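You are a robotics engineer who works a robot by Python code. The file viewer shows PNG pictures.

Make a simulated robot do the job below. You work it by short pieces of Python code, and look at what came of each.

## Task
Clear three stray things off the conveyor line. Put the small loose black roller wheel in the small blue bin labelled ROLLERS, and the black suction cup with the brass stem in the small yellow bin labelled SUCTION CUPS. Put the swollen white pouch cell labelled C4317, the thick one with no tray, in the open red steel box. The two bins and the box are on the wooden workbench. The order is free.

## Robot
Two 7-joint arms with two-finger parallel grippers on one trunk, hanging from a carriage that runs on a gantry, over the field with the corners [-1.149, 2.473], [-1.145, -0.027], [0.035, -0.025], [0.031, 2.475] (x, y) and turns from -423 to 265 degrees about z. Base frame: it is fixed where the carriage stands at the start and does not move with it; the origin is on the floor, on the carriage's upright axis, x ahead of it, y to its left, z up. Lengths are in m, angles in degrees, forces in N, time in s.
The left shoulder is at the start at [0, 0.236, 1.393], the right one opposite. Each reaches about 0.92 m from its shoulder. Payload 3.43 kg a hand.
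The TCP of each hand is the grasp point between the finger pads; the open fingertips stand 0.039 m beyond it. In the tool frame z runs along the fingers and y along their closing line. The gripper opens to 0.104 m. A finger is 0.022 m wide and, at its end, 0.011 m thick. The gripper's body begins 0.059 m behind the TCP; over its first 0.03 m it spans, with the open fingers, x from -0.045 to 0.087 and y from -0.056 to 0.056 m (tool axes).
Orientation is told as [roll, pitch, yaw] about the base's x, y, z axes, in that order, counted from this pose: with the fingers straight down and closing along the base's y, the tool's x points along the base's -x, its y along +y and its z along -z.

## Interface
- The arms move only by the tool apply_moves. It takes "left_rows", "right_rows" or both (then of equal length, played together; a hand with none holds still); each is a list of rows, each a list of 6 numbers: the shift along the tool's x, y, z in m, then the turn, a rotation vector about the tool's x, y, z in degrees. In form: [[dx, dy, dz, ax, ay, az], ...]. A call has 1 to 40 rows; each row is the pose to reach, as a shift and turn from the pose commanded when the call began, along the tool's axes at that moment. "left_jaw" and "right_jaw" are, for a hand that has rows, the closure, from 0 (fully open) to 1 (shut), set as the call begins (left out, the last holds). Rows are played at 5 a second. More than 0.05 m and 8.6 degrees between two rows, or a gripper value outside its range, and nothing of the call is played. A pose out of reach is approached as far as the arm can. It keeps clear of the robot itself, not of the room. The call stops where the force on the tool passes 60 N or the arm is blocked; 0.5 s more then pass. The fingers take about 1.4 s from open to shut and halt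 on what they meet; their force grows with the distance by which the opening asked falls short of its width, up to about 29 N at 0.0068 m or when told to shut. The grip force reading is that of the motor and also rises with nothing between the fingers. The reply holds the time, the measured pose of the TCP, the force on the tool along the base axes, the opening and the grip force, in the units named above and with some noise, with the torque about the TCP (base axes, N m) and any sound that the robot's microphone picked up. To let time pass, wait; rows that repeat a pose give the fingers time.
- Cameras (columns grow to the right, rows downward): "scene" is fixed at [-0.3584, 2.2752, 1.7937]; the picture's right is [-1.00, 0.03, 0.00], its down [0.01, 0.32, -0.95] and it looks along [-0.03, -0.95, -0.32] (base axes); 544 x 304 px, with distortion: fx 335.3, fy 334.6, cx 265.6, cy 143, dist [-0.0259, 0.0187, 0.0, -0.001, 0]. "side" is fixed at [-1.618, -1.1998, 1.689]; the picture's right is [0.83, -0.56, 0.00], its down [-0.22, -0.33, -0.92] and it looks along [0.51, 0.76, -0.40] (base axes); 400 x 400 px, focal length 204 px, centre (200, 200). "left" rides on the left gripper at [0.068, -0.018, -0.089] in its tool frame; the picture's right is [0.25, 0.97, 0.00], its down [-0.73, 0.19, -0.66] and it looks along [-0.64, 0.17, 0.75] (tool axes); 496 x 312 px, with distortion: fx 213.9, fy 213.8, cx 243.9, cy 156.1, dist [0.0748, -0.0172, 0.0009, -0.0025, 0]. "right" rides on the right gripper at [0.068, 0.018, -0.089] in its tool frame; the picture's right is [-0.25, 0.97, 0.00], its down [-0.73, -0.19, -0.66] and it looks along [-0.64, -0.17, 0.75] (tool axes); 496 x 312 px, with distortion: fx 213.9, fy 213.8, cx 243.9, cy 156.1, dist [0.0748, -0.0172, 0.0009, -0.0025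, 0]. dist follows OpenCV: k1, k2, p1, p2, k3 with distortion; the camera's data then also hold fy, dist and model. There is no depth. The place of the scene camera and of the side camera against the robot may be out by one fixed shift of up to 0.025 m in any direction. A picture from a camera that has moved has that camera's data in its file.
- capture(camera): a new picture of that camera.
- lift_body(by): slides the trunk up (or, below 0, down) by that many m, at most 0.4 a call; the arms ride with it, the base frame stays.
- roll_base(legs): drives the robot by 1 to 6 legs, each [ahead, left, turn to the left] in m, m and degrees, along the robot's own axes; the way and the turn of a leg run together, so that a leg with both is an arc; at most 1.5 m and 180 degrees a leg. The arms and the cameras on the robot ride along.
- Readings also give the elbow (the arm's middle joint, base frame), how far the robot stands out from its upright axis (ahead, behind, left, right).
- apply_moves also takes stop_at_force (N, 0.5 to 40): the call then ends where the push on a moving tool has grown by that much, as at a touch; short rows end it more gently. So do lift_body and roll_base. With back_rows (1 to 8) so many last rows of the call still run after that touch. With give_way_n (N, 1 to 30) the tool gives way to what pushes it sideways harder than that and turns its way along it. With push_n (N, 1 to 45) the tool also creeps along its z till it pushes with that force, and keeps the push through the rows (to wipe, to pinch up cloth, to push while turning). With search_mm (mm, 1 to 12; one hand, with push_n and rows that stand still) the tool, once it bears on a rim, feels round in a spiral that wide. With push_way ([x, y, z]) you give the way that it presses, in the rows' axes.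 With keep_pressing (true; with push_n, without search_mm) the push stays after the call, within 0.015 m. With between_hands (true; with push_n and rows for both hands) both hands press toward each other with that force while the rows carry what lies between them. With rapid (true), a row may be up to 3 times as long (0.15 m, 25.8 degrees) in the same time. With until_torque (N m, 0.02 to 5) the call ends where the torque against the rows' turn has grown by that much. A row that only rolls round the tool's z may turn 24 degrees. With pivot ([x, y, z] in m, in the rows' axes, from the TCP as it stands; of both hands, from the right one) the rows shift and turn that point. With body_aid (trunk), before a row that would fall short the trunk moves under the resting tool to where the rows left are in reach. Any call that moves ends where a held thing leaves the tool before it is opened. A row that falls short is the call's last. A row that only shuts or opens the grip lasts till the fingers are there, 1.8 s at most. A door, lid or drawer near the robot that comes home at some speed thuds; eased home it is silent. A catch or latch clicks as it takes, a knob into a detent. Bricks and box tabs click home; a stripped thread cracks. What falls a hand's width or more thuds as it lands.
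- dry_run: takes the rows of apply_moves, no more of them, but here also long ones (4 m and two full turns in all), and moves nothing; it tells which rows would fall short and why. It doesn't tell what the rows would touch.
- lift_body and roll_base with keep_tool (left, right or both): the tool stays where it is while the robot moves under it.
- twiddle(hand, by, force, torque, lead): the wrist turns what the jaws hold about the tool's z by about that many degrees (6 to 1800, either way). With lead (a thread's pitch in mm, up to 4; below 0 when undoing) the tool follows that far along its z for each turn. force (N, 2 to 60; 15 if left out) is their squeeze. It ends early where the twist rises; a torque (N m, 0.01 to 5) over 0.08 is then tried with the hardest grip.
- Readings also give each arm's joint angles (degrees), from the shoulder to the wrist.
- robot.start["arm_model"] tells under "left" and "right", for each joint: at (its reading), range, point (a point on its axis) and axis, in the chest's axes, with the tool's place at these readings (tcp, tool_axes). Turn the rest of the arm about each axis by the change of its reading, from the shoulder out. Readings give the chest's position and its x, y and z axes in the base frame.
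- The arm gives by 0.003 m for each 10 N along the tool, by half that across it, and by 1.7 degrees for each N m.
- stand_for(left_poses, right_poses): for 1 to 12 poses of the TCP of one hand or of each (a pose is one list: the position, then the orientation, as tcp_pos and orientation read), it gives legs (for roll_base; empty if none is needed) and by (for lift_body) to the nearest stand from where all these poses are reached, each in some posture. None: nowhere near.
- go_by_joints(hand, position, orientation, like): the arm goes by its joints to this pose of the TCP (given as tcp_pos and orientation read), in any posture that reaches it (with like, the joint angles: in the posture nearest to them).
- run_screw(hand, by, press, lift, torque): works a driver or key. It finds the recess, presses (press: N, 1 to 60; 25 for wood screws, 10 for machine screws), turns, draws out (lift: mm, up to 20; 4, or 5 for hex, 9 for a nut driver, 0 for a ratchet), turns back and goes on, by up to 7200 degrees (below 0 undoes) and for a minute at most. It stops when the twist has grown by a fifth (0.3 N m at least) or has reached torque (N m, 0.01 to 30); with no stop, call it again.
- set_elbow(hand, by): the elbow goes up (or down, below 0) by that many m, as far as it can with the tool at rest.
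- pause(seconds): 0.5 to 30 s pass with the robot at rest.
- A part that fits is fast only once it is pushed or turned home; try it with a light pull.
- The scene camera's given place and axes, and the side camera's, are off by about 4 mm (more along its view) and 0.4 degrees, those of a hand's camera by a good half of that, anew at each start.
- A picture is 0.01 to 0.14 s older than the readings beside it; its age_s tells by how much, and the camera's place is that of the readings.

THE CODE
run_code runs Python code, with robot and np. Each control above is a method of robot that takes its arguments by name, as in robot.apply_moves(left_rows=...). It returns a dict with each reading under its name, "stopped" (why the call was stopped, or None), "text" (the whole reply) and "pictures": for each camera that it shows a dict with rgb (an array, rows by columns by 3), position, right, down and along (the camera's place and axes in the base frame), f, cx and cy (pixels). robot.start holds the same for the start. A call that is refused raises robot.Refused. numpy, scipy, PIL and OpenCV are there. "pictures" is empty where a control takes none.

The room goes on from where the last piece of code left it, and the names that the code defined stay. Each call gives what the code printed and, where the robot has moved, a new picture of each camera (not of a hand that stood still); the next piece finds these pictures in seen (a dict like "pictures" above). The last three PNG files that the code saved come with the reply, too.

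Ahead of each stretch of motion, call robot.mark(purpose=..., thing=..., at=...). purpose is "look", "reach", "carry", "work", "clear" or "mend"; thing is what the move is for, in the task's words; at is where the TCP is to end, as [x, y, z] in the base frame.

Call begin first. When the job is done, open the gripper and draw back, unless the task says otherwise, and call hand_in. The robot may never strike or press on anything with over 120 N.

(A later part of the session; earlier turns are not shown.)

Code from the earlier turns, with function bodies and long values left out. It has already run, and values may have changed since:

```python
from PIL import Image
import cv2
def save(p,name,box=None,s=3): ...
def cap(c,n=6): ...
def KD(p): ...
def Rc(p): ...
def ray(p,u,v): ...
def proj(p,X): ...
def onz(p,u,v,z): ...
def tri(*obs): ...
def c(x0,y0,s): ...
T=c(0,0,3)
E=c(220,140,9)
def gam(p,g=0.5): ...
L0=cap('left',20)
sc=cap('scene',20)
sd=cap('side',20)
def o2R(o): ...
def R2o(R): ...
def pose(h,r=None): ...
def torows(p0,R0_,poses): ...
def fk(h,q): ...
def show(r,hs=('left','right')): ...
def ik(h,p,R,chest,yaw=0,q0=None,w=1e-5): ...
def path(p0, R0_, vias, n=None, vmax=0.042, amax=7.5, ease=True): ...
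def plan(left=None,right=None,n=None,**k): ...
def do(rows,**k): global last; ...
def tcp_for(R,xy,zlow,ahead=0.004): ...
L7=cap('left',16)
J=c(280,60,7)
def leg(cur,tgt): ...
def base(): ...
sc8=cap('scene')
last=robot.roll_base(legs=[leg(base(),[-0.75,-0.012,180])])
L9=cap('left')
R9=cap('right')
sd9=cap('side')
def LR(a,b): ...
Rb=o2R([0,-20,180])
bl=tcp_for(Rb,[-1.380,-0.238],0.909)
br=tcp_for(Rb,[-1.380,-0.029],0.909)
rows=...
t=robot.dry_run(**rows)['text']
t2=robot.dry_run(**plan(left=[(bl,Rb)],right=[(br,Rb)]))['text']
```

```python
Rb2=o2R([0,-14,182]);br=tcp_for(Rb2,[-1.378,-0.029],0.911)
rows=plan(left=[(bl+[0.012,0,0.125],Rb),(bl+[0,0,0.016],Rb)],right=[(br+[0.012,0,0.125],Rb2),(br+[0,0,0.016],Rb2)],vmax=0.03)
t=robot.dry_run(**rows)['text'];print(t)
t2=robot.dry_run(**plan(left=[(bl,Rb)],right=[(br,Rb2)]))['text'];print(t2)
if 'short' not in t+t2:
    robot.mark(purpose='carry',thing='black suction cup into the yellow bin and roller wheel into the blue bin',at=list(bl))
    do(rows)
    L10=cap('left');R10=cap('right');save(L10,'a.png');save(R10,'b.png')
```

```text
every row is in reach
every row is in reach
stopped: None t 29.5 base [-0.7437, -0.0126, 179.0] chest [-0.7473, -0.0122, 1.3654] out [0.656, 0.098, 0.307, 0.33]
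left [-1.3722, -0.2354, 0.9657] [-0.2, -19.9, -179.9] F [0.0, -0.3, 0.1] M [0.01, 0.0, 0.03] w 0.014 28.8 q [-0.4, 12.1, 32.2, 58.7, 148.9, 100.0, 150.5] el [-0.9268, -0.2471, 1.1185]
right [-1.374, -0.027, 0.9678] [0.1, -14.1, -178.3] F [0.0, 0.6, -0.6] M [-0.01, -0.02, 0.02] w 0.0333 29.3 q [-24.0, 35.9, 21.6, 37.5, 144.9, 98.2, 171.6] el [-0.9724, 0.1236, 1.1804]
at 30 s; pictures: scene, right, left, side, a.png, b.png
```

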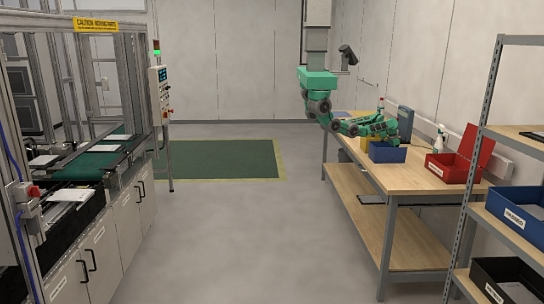

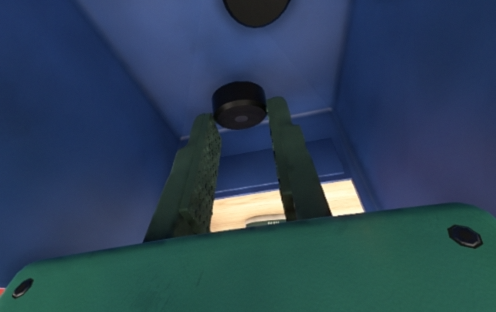

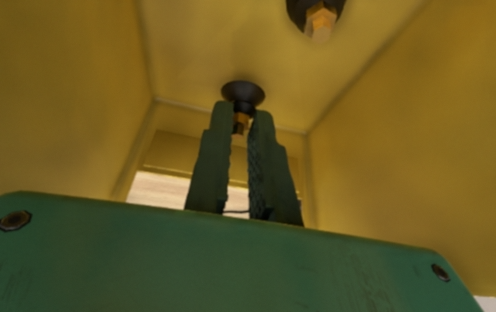

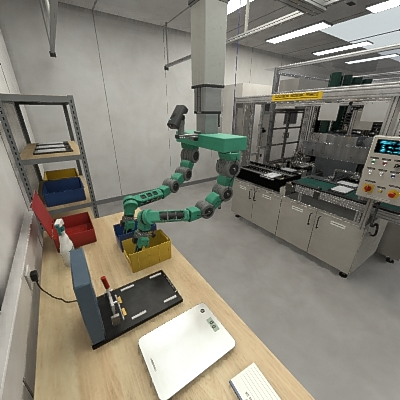

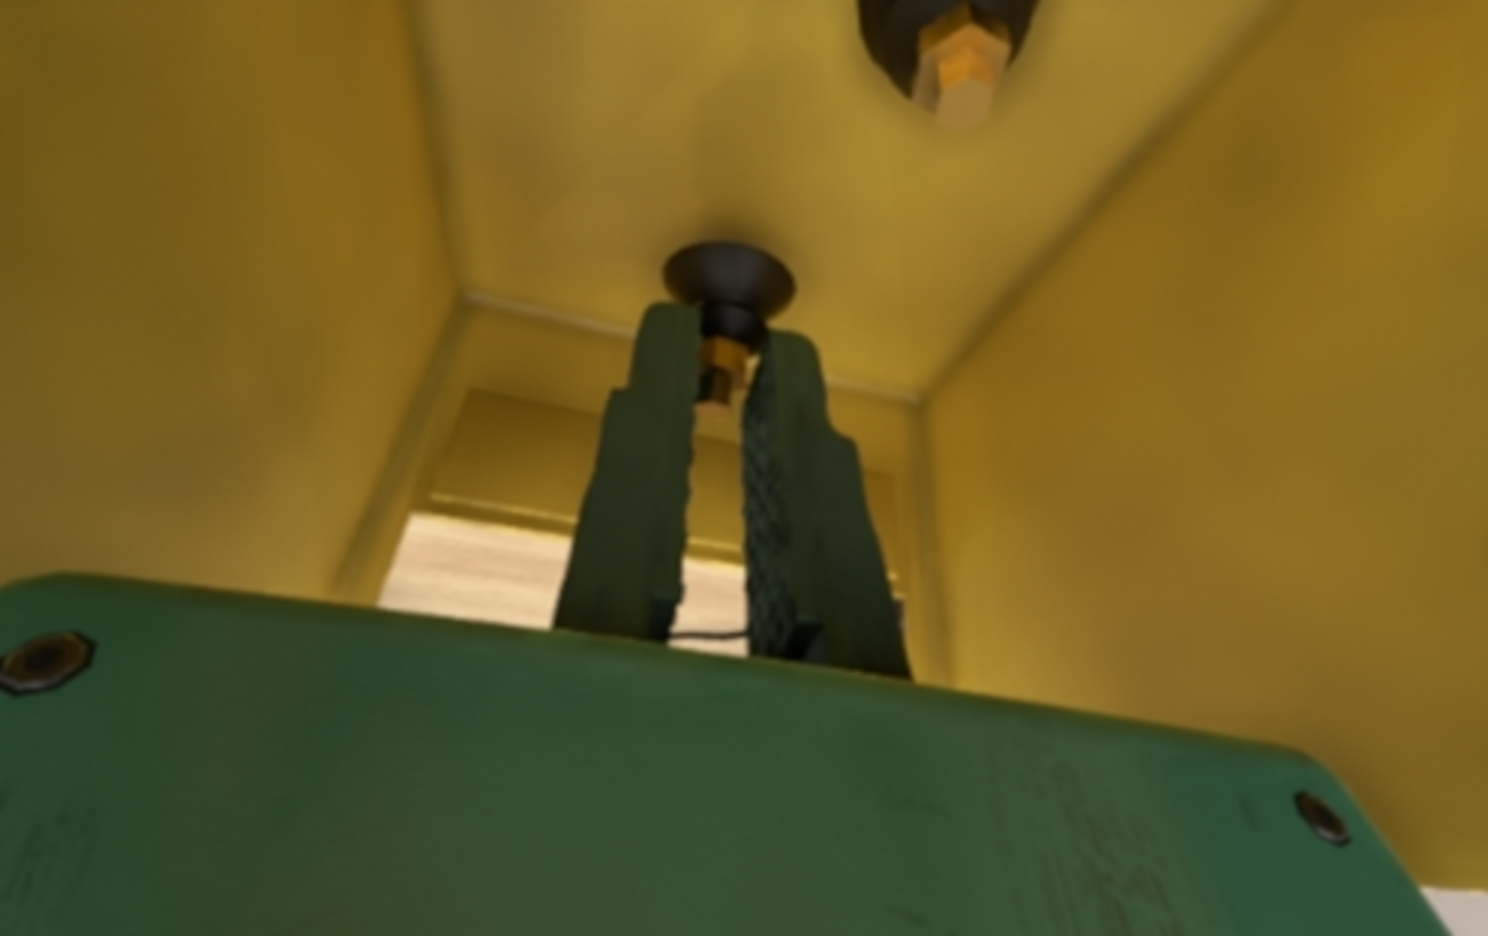

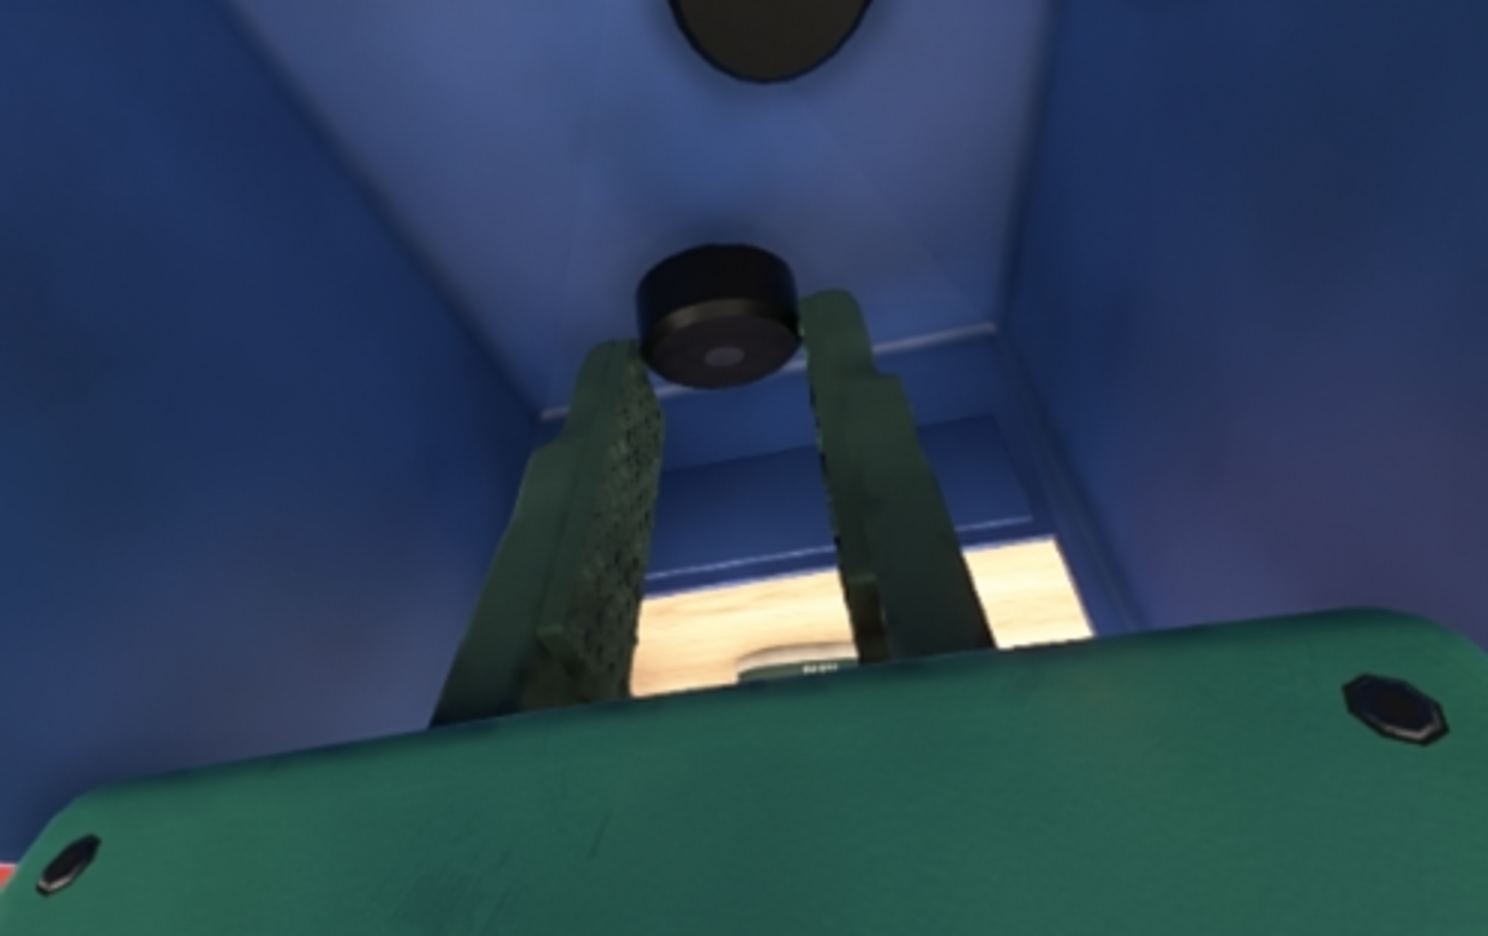

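```python
print(tri((R9,*T(995,285)),(R10,*T(997,328))),tri((L9,*T(867,372)),(L10,*T(920,401))))
do(plan(left=[(bl+[0,0.001,0],Rb)],right=[(br+[0,0.001,0],o2R([0,-14,183]))],n=4,ease=False),stop_at_force=3)
```

```text
(array([-1.4195, -0.0921,  0.9116]), [0.0004794609482654125, 0.00047946094826546894]) (array([-1.4266, -0.3032,  0.9022]), [0.00010204603565745039, 0.00010204603565754855])
stopped: None t 30.8 base [-0.7437, -0.0126, 179.0] chest [-0.7474, -0.0122, 1.3654] out [0.658, 0.098, 0.307, 0.329]
left [-1.3735, -0.2385, 0.9502] [-0.2, -19.9, -179.9] F [-0.5, 0.4, -0.2] M [0.04, 0.02, 0.01] w 0.014 28.9 q [-0.1, 12.6, 30.6, 57.7, 150.2, 97.2, 151.5] el [-0.9245, -0.2409, 1.117]
right [-1.3768, -0.0264, 0.9516] [0.0, -14.0, -176.7] F [-0.6, 0.1, -0.2] M [-0.01, 0.01, 0.0] w 0.0333 29.2 q [-23.9, 37.4, 19.2, 35.9, 146.6, 94.9, 171.5] el [-0.9766, 0.1251, 1.1818]
at 31 s; pictures: scene, right, left, side
```

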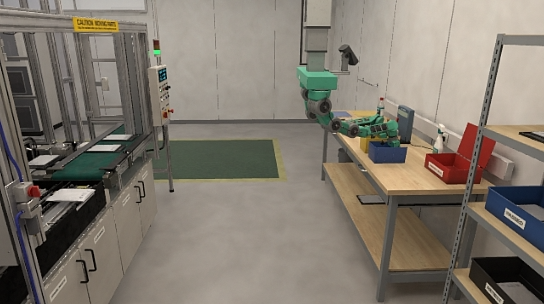

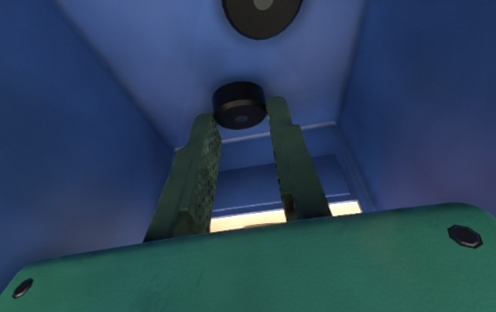

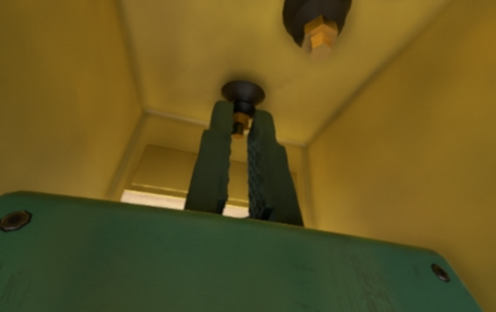

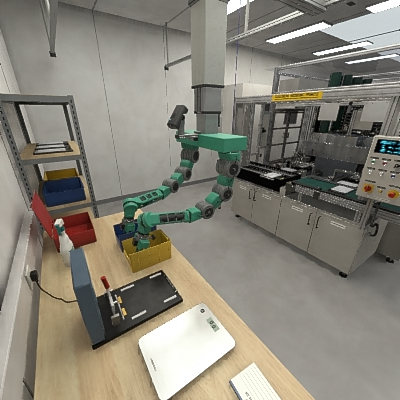

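```python
robot.mark(purpose='clear',thing='black suction cup and black roller wheel',at=list(bl+[0.03,0,0.16]))
do(dict(left_rows=[[0]*6],right_rows=[[0]*6]),left_jaw=0.55,right_jaw=0.45)
if last['left_gripper_width']>0.035 and last['right_gripper_width']>0.045:
    do(plan(left=[(bl+[0.004,0,0.10],Rb),(bl+[0.03,0,0.16],o2R([0,-10,180]))],right=[(br+[0.004,0,0.10],Rb2),(br+[0.03,0.005,0.16],o2R([0,-8,180]))],vmax=0.035))
    L11=cap('left');R11=cap('right');save(L11,'a.png',s=2);save(R11,'b.png',s=3)
```

```text
stopped: None t 31.7 base [-0.7437, -0.0126, 179.0] chest [-0.7474, -0.0122, 1.3654] out [0.658, 0.098, 0.307, 0.33]
left [-1.3735, -0.2381, 0.9502] [0.4, -19.9, 179.9] F [-0.9, -0.4, 0.3] M [-0.01, 0.01, 0.01] w 0.0464 0.1 q [-0.4, 12.6, 30.6, 57.7, 149.6, 97.2, 151.6] el [-0.9245, -0.2409, 1.117]
right [-1.3767, -0.0276, 0.9516] [-0.2, -14.1, -176.6] F [0.0, 0.5, -0.8] M [0.0, 0.03, 0.01] w 0.0574 0.1 q [-24.0, 37.7, 19.0, 35.7, 146.4, 94.9, 171.7] el [-0.9767, 0.1233, 1.1793]
stopped: None t 34.3 base [-0.7437, -0.0126, 179.0] chest [-0.7474, -0.0123, 1.3654] out [0.634, 0.098, 0.307, 0.33]
left [-1.3424, -0.2397, 1.1092] [-0.4, -10.1, -179.8] F [1.1, -0.3, -0.4] M [0.0, 0.0, 0.0] w 0.0464 0.0 q [0.1, 17.1, 44.9, 57.2, 126.0, 140.3, 126.8] el [-0.9567, -0.2465, 1.1701]
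right [-1.346, -0.0241, 1.112] [-0.2, -7.8, 179.9] F [-0.2, 0.2, -0.2] M [-0.01, 0.02, 0.0] w 0.0574 0.0 q [-24.3, 35.0, 39.6, 35.9, 129.6, 130.0, 155.5] el [-0.9792, 0.122, 1.2252]
at 34 s; pictures: scene, right, left, side, a.png, b.png
```

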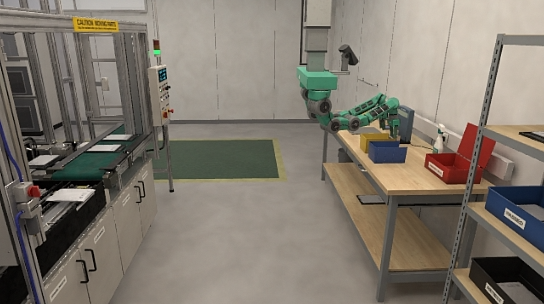

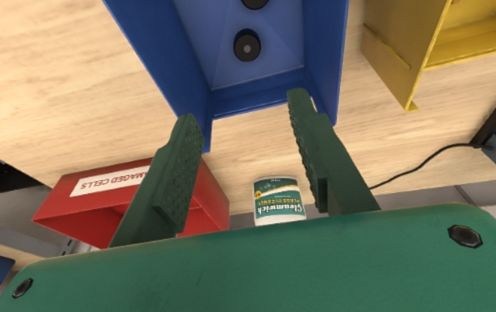

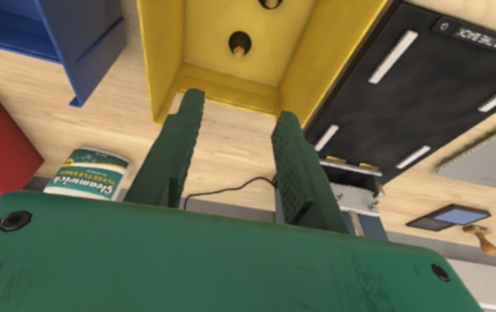

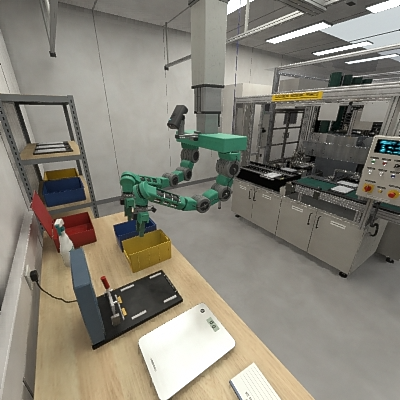

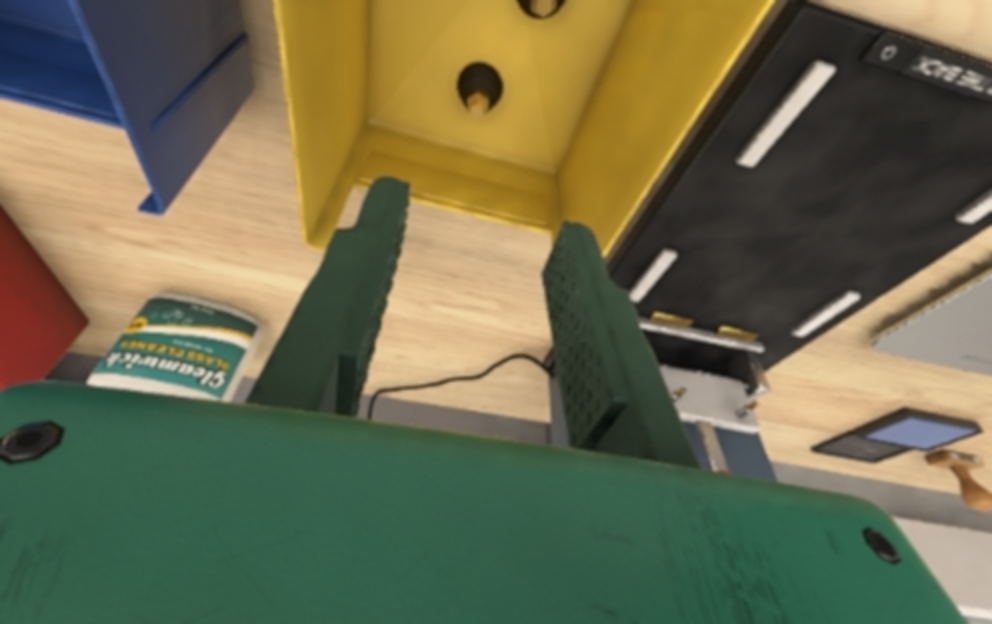

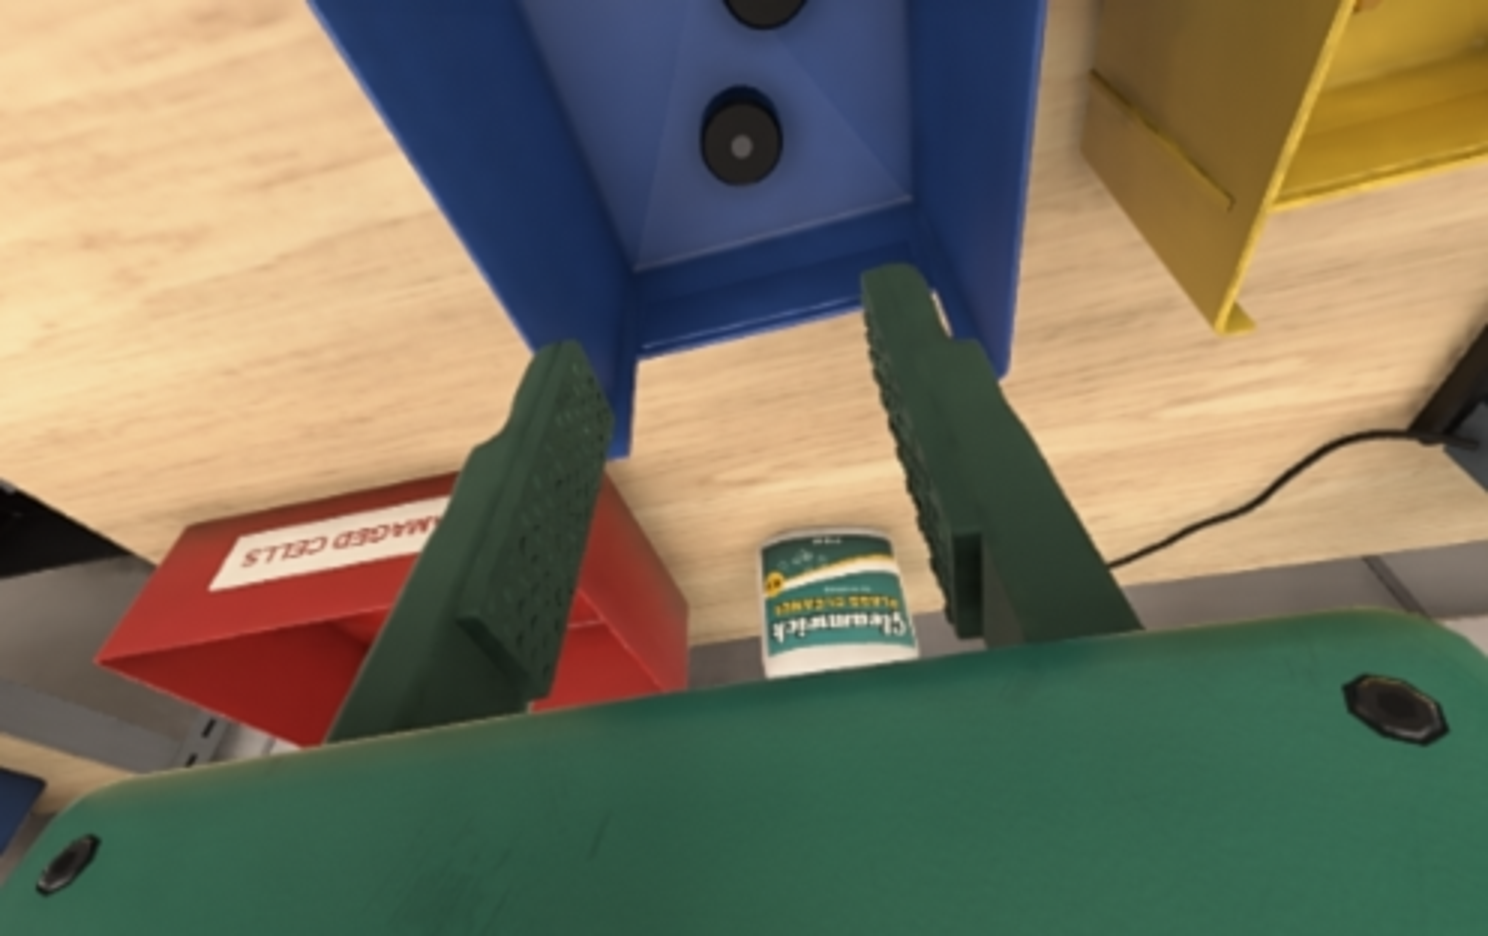

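```python
print('red bottom',[onz(R11,*T(*q),0.9)[:2] for q in [(188,526),(689,606)]],onz(L11,44,161,0.9),tri((R11,*T(689,606)),(L11,44,160.5)))
for z in (0.99,1.0): print(onz(R11,*T(95,661),z))
def Rtool(az,dip):
    z=np.array([np.cos(np.radians(az))*np.cos(np.radians(dip)),np.sin(np.radians(az))*np.cos(np.radians(dip)),-np.sin(np.radians(dip))])
    x=np.array([-np.sin(np.radians(az)),np.cos(np.radians(az)),0]);return np.array([x,np.cross(z,x),z]).T
q0=[0,10,40,60,80,80,90]
print('pick')
for ch in ([-0.1,0.55,1.365],[-0.05,0.6,1.2],[-0.1,0.6,1.1],[-0.15,0.5,1.05],[-0.15,0.4,1.05],[-0.2,0.3,1.05],[-0.15,0.55,1.15]):
    for p in ([0.50,0.48,0.892],[0.63,0.48,0.892],[0.60,0.48,0.96]):
        q,e,pts=ik('left',p,Rtool(0,0),np.array(ch),0,q0);print(ch,p,q.round(0),round(e,4),pts[2],pts[3])
print('place')
for ch,yw in (([-0.95,0.70,1.365],150),([-0.95,0.65,1.365],140),([-1.0,0.62,1.365],150),([-0.95,0.65,1.3],140)):
    for p,d in (([-1.645,0.33,1.2],0),([-1.645,0.30,1.05],38),([-1.645,0.33,0.97],65)):
        q,e,pts=ik('left',p,Rtool(270,d),np.array(ch),yw,q0);print(ch,yw,d,q.round(0),round(e,4),pts[3],pts[5])
```

```text
red bottom [array([-1.5373,  0.411 ]), array([-1.7554,  0.1173])] [-1.7518  0.1182  0.9   ] (array([-1.7468,  0.1148,  0.9034]), [0.0014711772693539152, 0.0014711772693539117])
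[-1.549   0.4312  0.99  ]
[-1.5349  0.4075  1.    ]
pick
[-0.1, 0.55, 1.365] [0.5, 0.48, 0.892] [-39.  22. -13.  70.  77.  46. 172.] 0.0564 [-0.0532  0.7478  1.2149] [-0.0051  0.7087  1.0609]
[-0.1, 0.55, 1.365] [0.63, 0.48, 0.892] [-30.  39. -13.  52.  84.  33. 172.] 0.0931 [-0.013   0.7349  1.2385] [0.0763 0.6826 1.1087]
[-0.1, 0.55, 1.365] [0.6, 0.48, 0.96] [-32.  35. -13.  60.  81.  37. 172.] 0.0479 [-0.0207  0.7357  1.2332] [0.0607 0.6843 1.098 ]
[-0.05, 0.6, 1.2] [0.5, 0.48, 0.892] [-47.   2.  25.  66.  78.  55. 162.] 0.0 [-0.0468  0.8325  1.0383] [0.0262 0.755  0.9109]
[-0.05, 0.6, 1.2] [0.63, 0.48, 0.892] [-37.  40. -13.  61.  76.  44. 172.] 0.003 [0.0322 0.773  1.0757] [0.1169 0.7082 0.9485]
[-0.05, 0.6, 1.2] [0.6, 0.48, 0.96] [-39.  18.  23.  57.  87.  46. 156.] 0.0 [-0.0113  0.8043  1.0462] [0.0926 0.7194 0.9484]
[-0.1, 0.6, 1.1] [0.5, 0.48, 0.892] [-43.   8.  30.  66.  91.  52. 146.] 0.0 [-0.0842  0.8213  0.9397] [0.0106 0.7338 0.8352]
[-0.1, 0.6, 1.1] [0.63, 0.48, 0.892] [-35.  37.  15.  43.  86.  40. 162.] 0.0 [-0.0196  0.7804  0.9711] [0.1042 0.6949 0.9007]
[-0.1, 0.6, 1.1] [0.6, 0.48, 0.96] [-36.  28.  26.  52.  99.  46. 142.] 0.0 [-0.0383  0.7906  0.9575] [0.0851 0.7002 0.8929]
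[-0.15, 0.5, 1.05] [0.5, 0.48, 0.892] [-30.   4.  36.  73. 111.  43. 131.] 0.0 [-0.1413  0.7307  0.8886] [-0.028   0.6642  0.7871]
[-0.15, 0.5, 1.05] [0.63, 0.48, 0.892] [-24.  34.  20.  47. 106.  31. 146.] 0.0 [-0.0674  0.6985  0.9161] [0.0726 0.6352 0.853 ]
[-0.15, 0.5, 1.05] [0.6, 0.48, 0.96] [-26.  27.  31.  54. 118.  39. 127.] 0.0 [-0.0839  0.7043  0.9058] [0.0581 0.6365 0.8527]
[-0.15, 0.4, 1.05] [0.5, 0.48, 0.892] [-20.  -6.  39.  81. 129.  35. 118.] 0.0 [-0.1659  0.6415  0.8891] [-0.0531  0.6012  0.7742]
[-0.15, 0.4, 1.05] [0.63, 0.48, 0.892] [-15.  23.  29.  53. 127.  25. 129.] 0.0 [-0.0897  0.6192  0.9008] [0.0555 0.5792 0.8309]
[-0.15, 0.4, 1.05] [0.6, 0.48, 0.96] [-16.  17.  37.  61. 137.  35. 112.] 0.0 [-0.1038  0.6224  0.8956] [0.0435 0.5795 0.8322]
[-0.2, 0.3, 1.05] [0.5, 0.48, 0.892] [ -7.  -1.  38.  75. 156.  27.  99.] 0.0 [-0.202   0.5361  0.8883] [-0.0745  0.5214  0.7829]
[-0.2, 0.3, 1.05] [0.63, 0.48, 0.892] [ -5.  30.  30.  40. 149.  13. 113.] 0.0 [-0.1185  0.5285  0.9105] [0.0398 0.5141 0.8624]
[-0.2, 0.3, 1.05] [0.6, 0.48, 0.96] [ -5.  25.  33.  54. 159.  27.  96.] 0.0 [-0.1315  0.5293  0.9037] [0.025  0.5144 0.8501]
[-0.15, 0.55, 1.15] [0.5, 0.48, 0.892] [-35.  11.  24.  62.  90.  42. 156.] 0.0 [-0.1255  0.7686  0.9911] [-0.024   0.6974  0.8806]
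[-0.15, 0.55, 1.15] [0.63, 0.48, 0.892] [-28.  53. -13.  49.  82.  33. 172.] 0.0118 [-0.0368  0.7247  1.052 ] [0.0795 0.662  0.9514]
[-0.15, 0.55, 1.15] [0.6, 0.48, 0.96] [-30.  33.  18.  47.  95.  36. 155.] 0.0 [-0.0729  0.7418  1.0148] [0.0572 0.6675 0.9433]
place
[-0.95, 0.7, 1.365] 150 0 [ 25.  20.  31.  53.  50. 116. 127.] 0.0 [-1.2724  0.513   1.1414] [-1.6449  0.5445  1.2   ]
[-0.95, 0.7, 1.365] 150 38 [ 33.  19.  32.  52.  88. 117. 129.] 0.0 [-1.2694  0.4864  1.1388] [-1.6449  0.469   1.1821]
[-0.95, 0.7, 1.365] 150 65 [ 37.  20.  30.  49. 116. 118. 130.] 0.0 [-1.2706  0.4694  1.1385] [-1.6449  0.4206  1.1644]
[-0.95, 0.65, 1.365] 140 0 [ 32.  12.  35.  60.  46. 121. 121.] 0.0 [-1.2777  0.4937  1.1243] [-1.6449  0.5445  1.2   ]
[-0.95, 0.65, 1.365] 140 38 [ 40.  10.  37.  59.  84. 123. 125.] 0.0 [-1.2715  0.4692  1.1209] [-1.6449  0.469   1.1821]
[-0.95, 0.65, 1.365] 140 65 [ 45.  10.  35.  57. 112. 123. 127.] 0.0 [-1.2708  0.4542  1.1185] [-1.6449  0.4206  1.1644]
[-1.0, 0.62, 1.365] 150 0 [ 16.  10.  36.  61.  39. 129. 115.] 0.0 [-1.2853  0.4566  1.1219] [-1.6449  0.5445  1.2   ]
[-1.0, 0.62, 1.365] 150 38 [ 24.   6.  39.  61.  78. 131. 123.] 0.0 [-1.2742  0.4315  1.1164] [-1.6449  0.469   1.1821]
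[-1.0, 0.62, 1.365] 150 65 [ 29.   5.  37.  61. 108. 129. 128.] 0.0 [-1.2704  0.4172  1.1104] [-1.6449  0.4206  1.1644]
[-0.95, 0.65, 1.3] 140 0 [ 32.  14.  39.  62.  46. 120. 114.] 0.0 [-1.291   0.4955  1.0753] [-1.6449  0.5445  1.2   ]
[-0.95, 0.65, 1.3] 140 38 [ 40.  10.  43.  59.  79. 130. 115.] 0.0 [-1.2824  0.4692  1.0736] [-1.6449  0.469   1.1821]
[-0.95, 0.65, 1.3] 140 65 [ 45.  10.  42.  58. 104. 134. 117.] 0.0 [-1.2798  0.4534  1.0707] [-1.6449  0.4206  1.1644]
at 34 s; pictures: none, as the robot has not moved
```

```python
def chestT():
    return np.array(last['chest position']),np.array(last['chest axes']).T
cp,cR=chestT();print(cR)
pl=cp+cR@np.array([0.58,-0.10,-0.195]);Rl=cR@Rtool(0,0)
pr=cp+cR@np.array([0.43,-0.33,-0.235]);Rr=cR@o2R([0,-8,-10])
rows=plan(left=[(pl,Rl)],right=[(pr,Rr)])
t=robot.dry_run(**rows)['text'];print(t,len(rows['left_rows']))
print('knob',tri((sc,34,191),(sd,230.5,145.5)))
if 'short' not in t:
    robot.mark(purpose='reach',thing='swollen white pouch cell C4317',at=[0.48,0.48,0.895])
    do(rows,left_jaw=0.45)
    if last['stopped'] is None:
        last=robot.roll_base(legs=[leg(base(),[-0.10,0.58,0])]);show(last)
```

```text
[[-0.9999 -0.0152  0.    ]
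 [ 0.0152 -0.9999  0.    ]
 [ 0.      0.      1.    ]]
every row is in reach 20
knob (array([0.472 , 1.1223, 1.2292]), [0.003740212588108462, 0.0037402125881090655])
stopped: None t 39.2 base [-0.7437, -0.0126, 179.0] chest [-0.7463, -0.0122, 1.3702] out [0.61, 0.158, 0.336, 0.387]
left [-1.3245, 0.0953, 1.1683] [89.9, -0.1, 89.1] F [-0.1, 0.9, 0.1] M [0.01, -0.01, 0.03] w 0.0574 0.0 q [-42.7, 2.5, 29.4, 75.4, 94.1, 53.0, 141.3] el [-0.8419, -0.1616, 1.0932]
right [-1.1708, 0.324, 1.1286] [0.4, -8.2, 169.2] F [0.3, -0.9, 0.3] M [-0.01, -0.04, -0.02] w 0.0574 0.0 q [12.6, -28.7, 82.4, 70.0, 114.5, 155.3, 111.4] el [-0.8163, 0.2394, 1.1622]
stopped: None t 47.0 base [-0.1037, 0.5726, -1.9] chest [-0.1037, 0.5738, 1.3703] out [0.61, 0.158, 0.336, 0.387]
left [0.4719, 0.4568, 1.1675] [89.9, -0.1, -91.7] F [-0.5, 0.2, 0.6] M [-0.02, -0.02, 0.0] w 0.0574 0.1 q [-42.7, 2.6, 29.4, 75.3, 94.0, 53.0, 141.3] el [-0.0066, 0.723, 1.0928]
right [0.3158, 0.2326, 1.1294] [0.2, -7.8, -11.7] F [-0.7, 0.3, 1.1] M [-0.04, 0.01, -0.03] w 0.0574 0.1 q [12.5, -28.5, 82.8, 69.2, 113.9, 155.6, 111.0] el [-0.036, 0.3189, 1.1627]
at 47 s; pictures: scene, right, left, side
```

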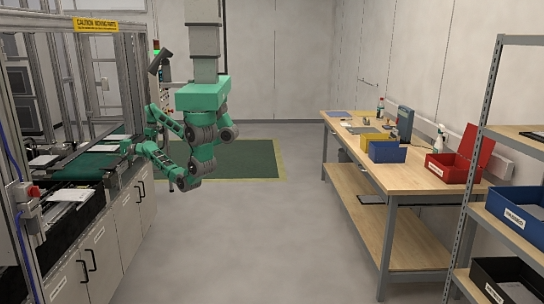

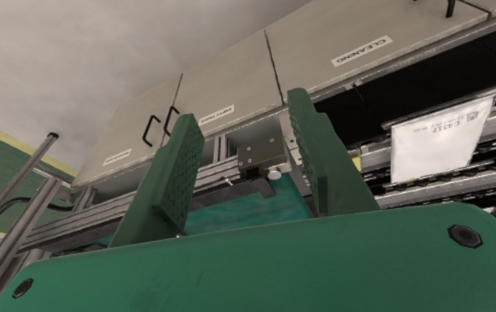

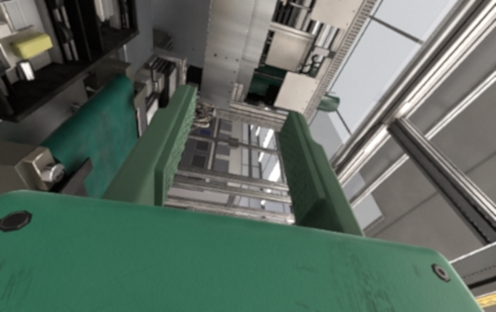

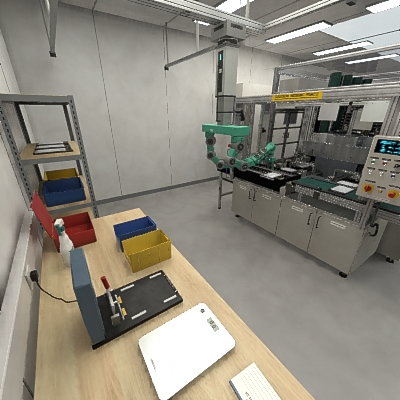

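```python
R12=cap('right',16);L12=cap('left')
save(gam(R12,0.55),'a.png',(340,60,496,210),8)
robot.mark(purpose='reach',thing='swollen white pouch cell C4317',at=[0.472,0.457,0.897])
last=robot.lift_body(by=-0.27);show(last)
L13=cap('left',16);R13=cap('right',8)
save(gam(L13,0.55),'b.png',s=3);save(gam(R13,0.55),'c.png',s=3)
```

```text
stopped: None t 50.9 base [-0.1036, 0.5725, -1.9] chest [-0.1038, 0.5747, 1.1034] out [0.61, 0.157, 0.336, 0.387]
left [0.4715, 0.4565, 0.8993] [89.9, -0.1, -91.7] F [0.1, 0.2, -0.8] M [-0.02, -0.01, -0.01] w 0.0574 0.1 q [-42.7, 2.9, 28.5, 75.9, 94.0, 53.0, 141.3] el [-0.0048, 0.7198, 0.8214]
right [0.3154, 0.2309, 0.8599] [0.1, -7.8, -11.7] F [-0.6, 0.9, -0.6] M [0.03, -0.01, -0.02] w 0.0574 0.1 q [12.5, -28.3, 82.0, 69.8, 113.9, 155.7, 111.0] el [-0.0359, 0.3233, 0.894]
at 51 s; pictures: scene, right, left, side, a.png, b.png, c.png
```

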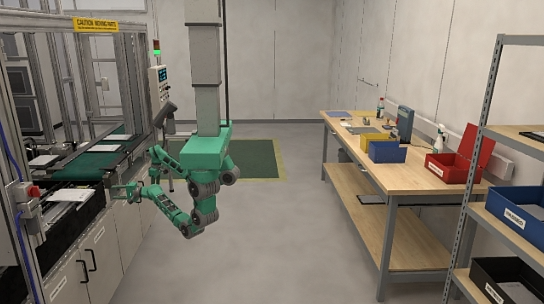

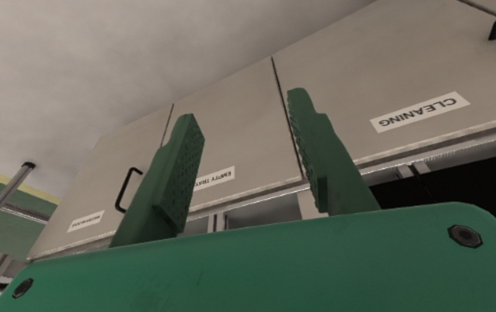

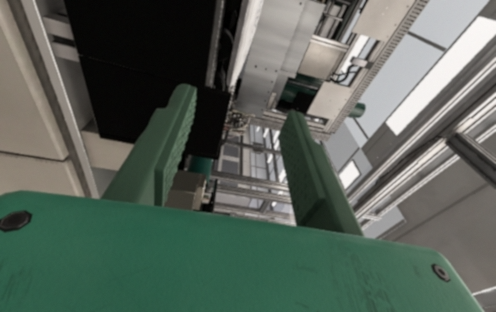

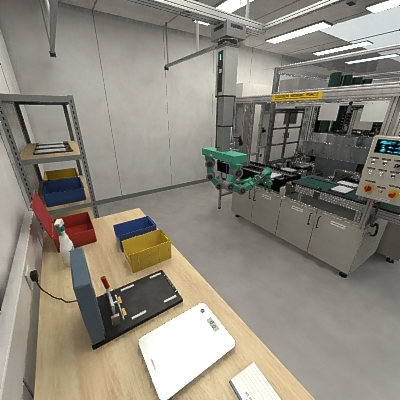

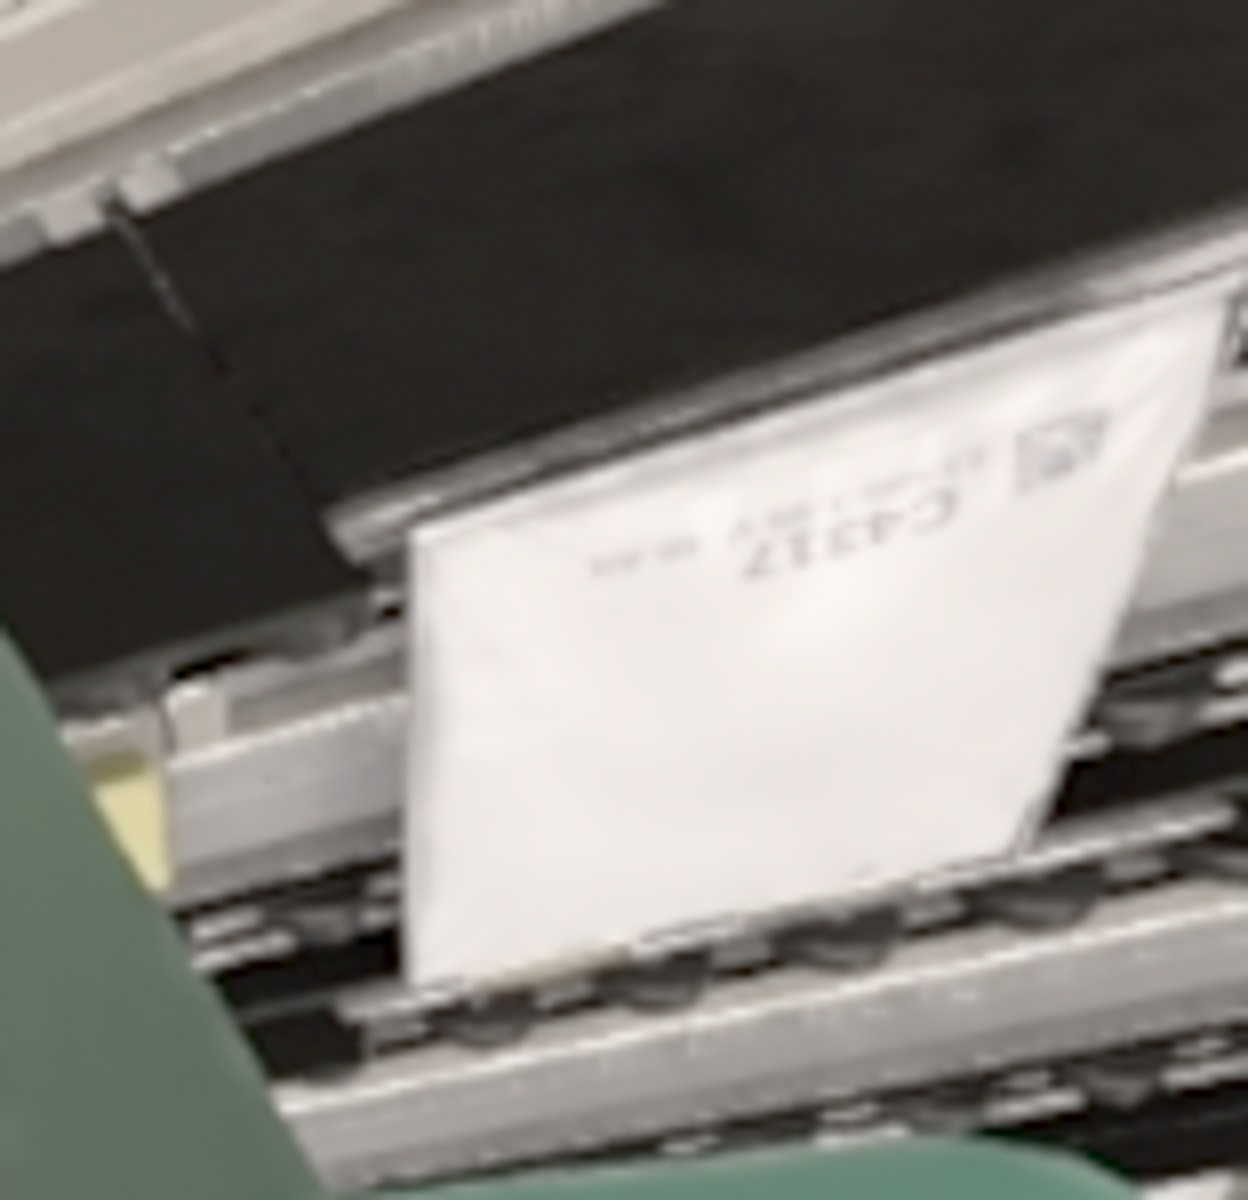

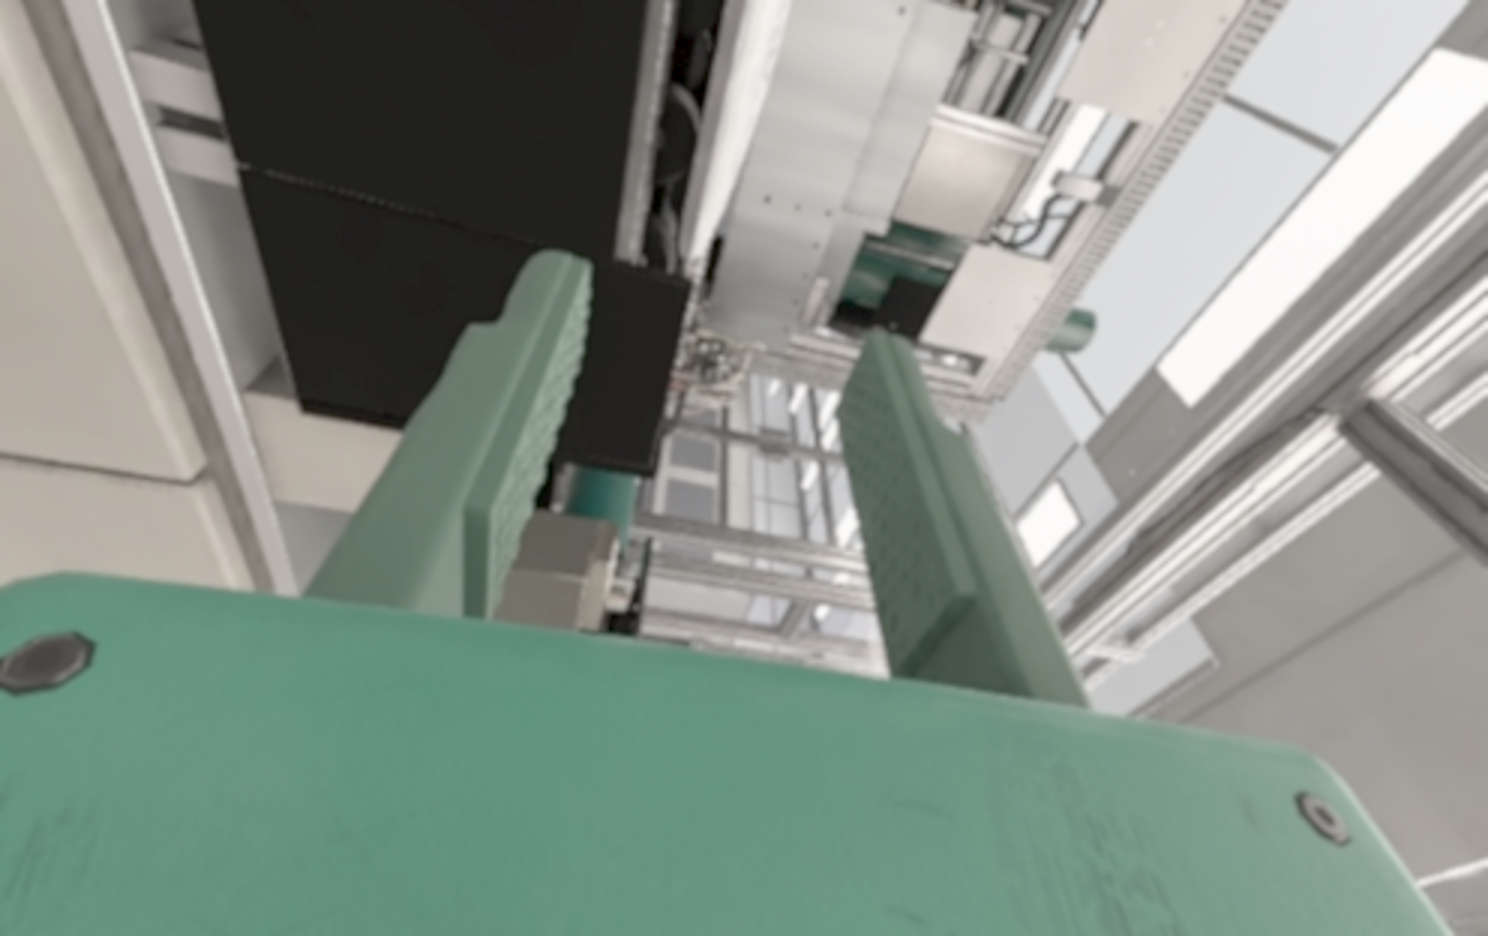

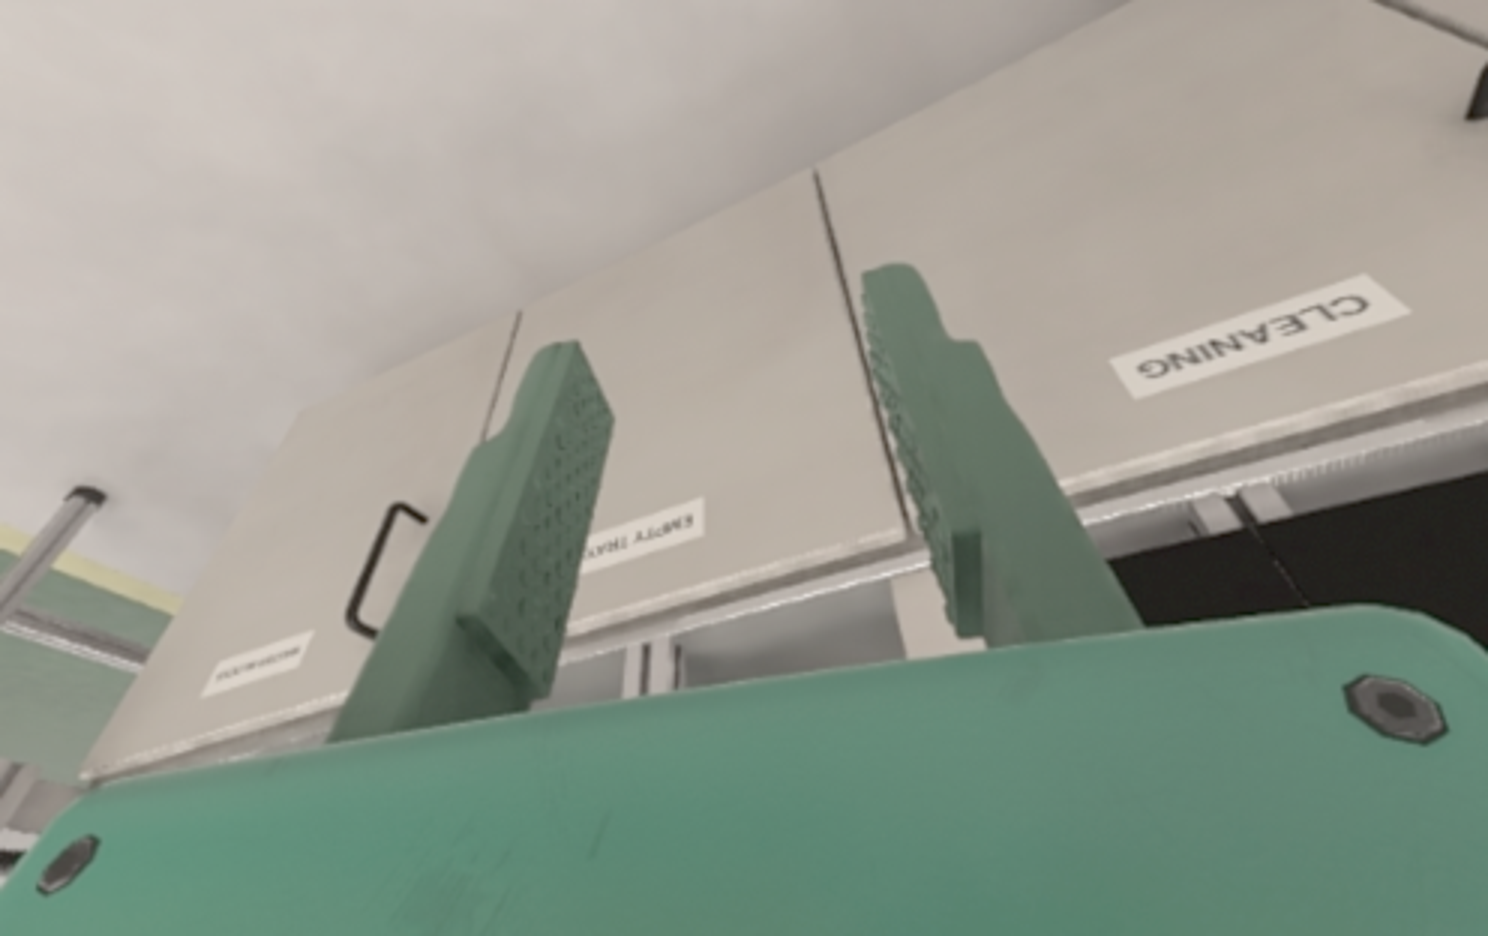

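```python
def ortho(p,O,eu,ev,W,Hh,res,g=0.5,grid=0.01,lab=None):
    u,v=np.meshgrid(np.arange(int(W/res))*res,np.arange(int(Hh/res))*res)
    X=np.array(O)+u[...,None]*np.array(eu)+v[...,None]*np.array(ev)
    Y=(X-p['position'])@Rc(p);x=Y[...,0]/Y[...,2];y=Y[...,1]/Y[...,2];K,D=KD(p);r2=x*x+y*y
    k=1+D[0]*r2+D[1]*r2*r2;xd=x*k+2*D[2]*x*y+D[3]*(r2+2*x*x);yd=y*k+D[2]*(r2+2*y*y)+2*D[3]*x*y
    im=cv2.remap(gam(p,g),(K[0,0]*xd+K[0,2]).astype('f4'),(K[1,1]*yd+K[1,2]).astype('f4'),cv2.INTER_CUBIC)
    iu=int(np.argmax(np.abs(eu)));iv=int(np.argmax(np.abs(ev)))
    for i in range(int(W/grid)):
        for j in range(int(Hh/grid)): cv2.circle(im,(int(round(i*grid/res)),int(round(j*grid/res))),1,(255,0,0),-1)
        if i%2==0: cv2.putText(im,'%.2f'%(O[iu]+eu[iu]*i*grid),(int(i*grid/res)-18,14),0,0.5,(255,255,0),1)
    for j in range(1,int(Hh/grid)): cv2.putText(im,'%.2f'%(O[iv]+ev[iv]*j*grid),(0,int(j*grid/res)+5),0,0.5,(255,255,0),1)
    return im
K_=c(340,60,8)
print('corner',tri((L7,*J(712,238)),(L0,*E(638,268)),(R12,*K_(413,535))))
print('notch bottom',tri((L13,*T(614,256)),(L0,*E(568,238)),(R12,*K_(325,520))))
print('notch top',tri((L13,*T(690,282)),(R12,*K_(365,590))))
print('wall end top',tri((L13,*T(655,476)),(L7,*J(187,178)),(L0,*E(103,232))))
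print('QR',tri((L7,*J(1085,465)),(R12,*K_(1060,452))),'C',tri((L7,*J(995,472)),(R12,*K_(935,512))))
print('far corner',tri((L7,*J(265,823)),(R12,*K_(407,997))))
print(L13['position'])
Image.fromarray(ortho(L13,[0.63,0.54,0.93],[0,-1,0],[0,0,-1],0.2,0.1,0.000125,g=0.4)).save('a.png')
Image.fromarray(ortho(L7,[0.88,0.70,0.88],[0,-1,0],[-1,0,0],0.44,0.3,0.0003,g=0.5)).save('b.png')
Image.fromarray(ortho(R12,[0.88,0.70,0.88],[0,-1,0],[-1,0,0],0.44,0.3,0.0003,g=0.5)).save('c.png')
```

```text
corner (array([0.6216, 0.4045, 0.8942]), [0.0020663271608440566, 0.0007772852934116338, 0.002733852391999363])
notch bottom (array([0.6446, 0.4003, 0.8617]), [0.001556108848274417, 0.0007835228535062763, 0.0019780452589897054])
notch top (array([0.6413, 0.3977, 0.8932]), [0.00023872917317626795, 0.0002387291731763355])
wall end top (array([0.6374, 0.2815, 0.8973]), [0.0029889019051688678, 0.002776840333275741, 0.0010867900838938455])
QR (array([0.6492, 0.5236, 0.9051]), [0.0027030560609455656, 0.0027030560609458093]) C (array([0.6548, 0.502 , 0.9074]), [0.0023132106676809813, 0.0023132106676807453])
far corner (array([0.8269, 0.4014, 0.9051]), [0.0025201641584114702, 0.0025201641584113544])
[0.385  0.5268 0.881 ]
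at 51 s; pictures: a.png, b.png, c.png
```

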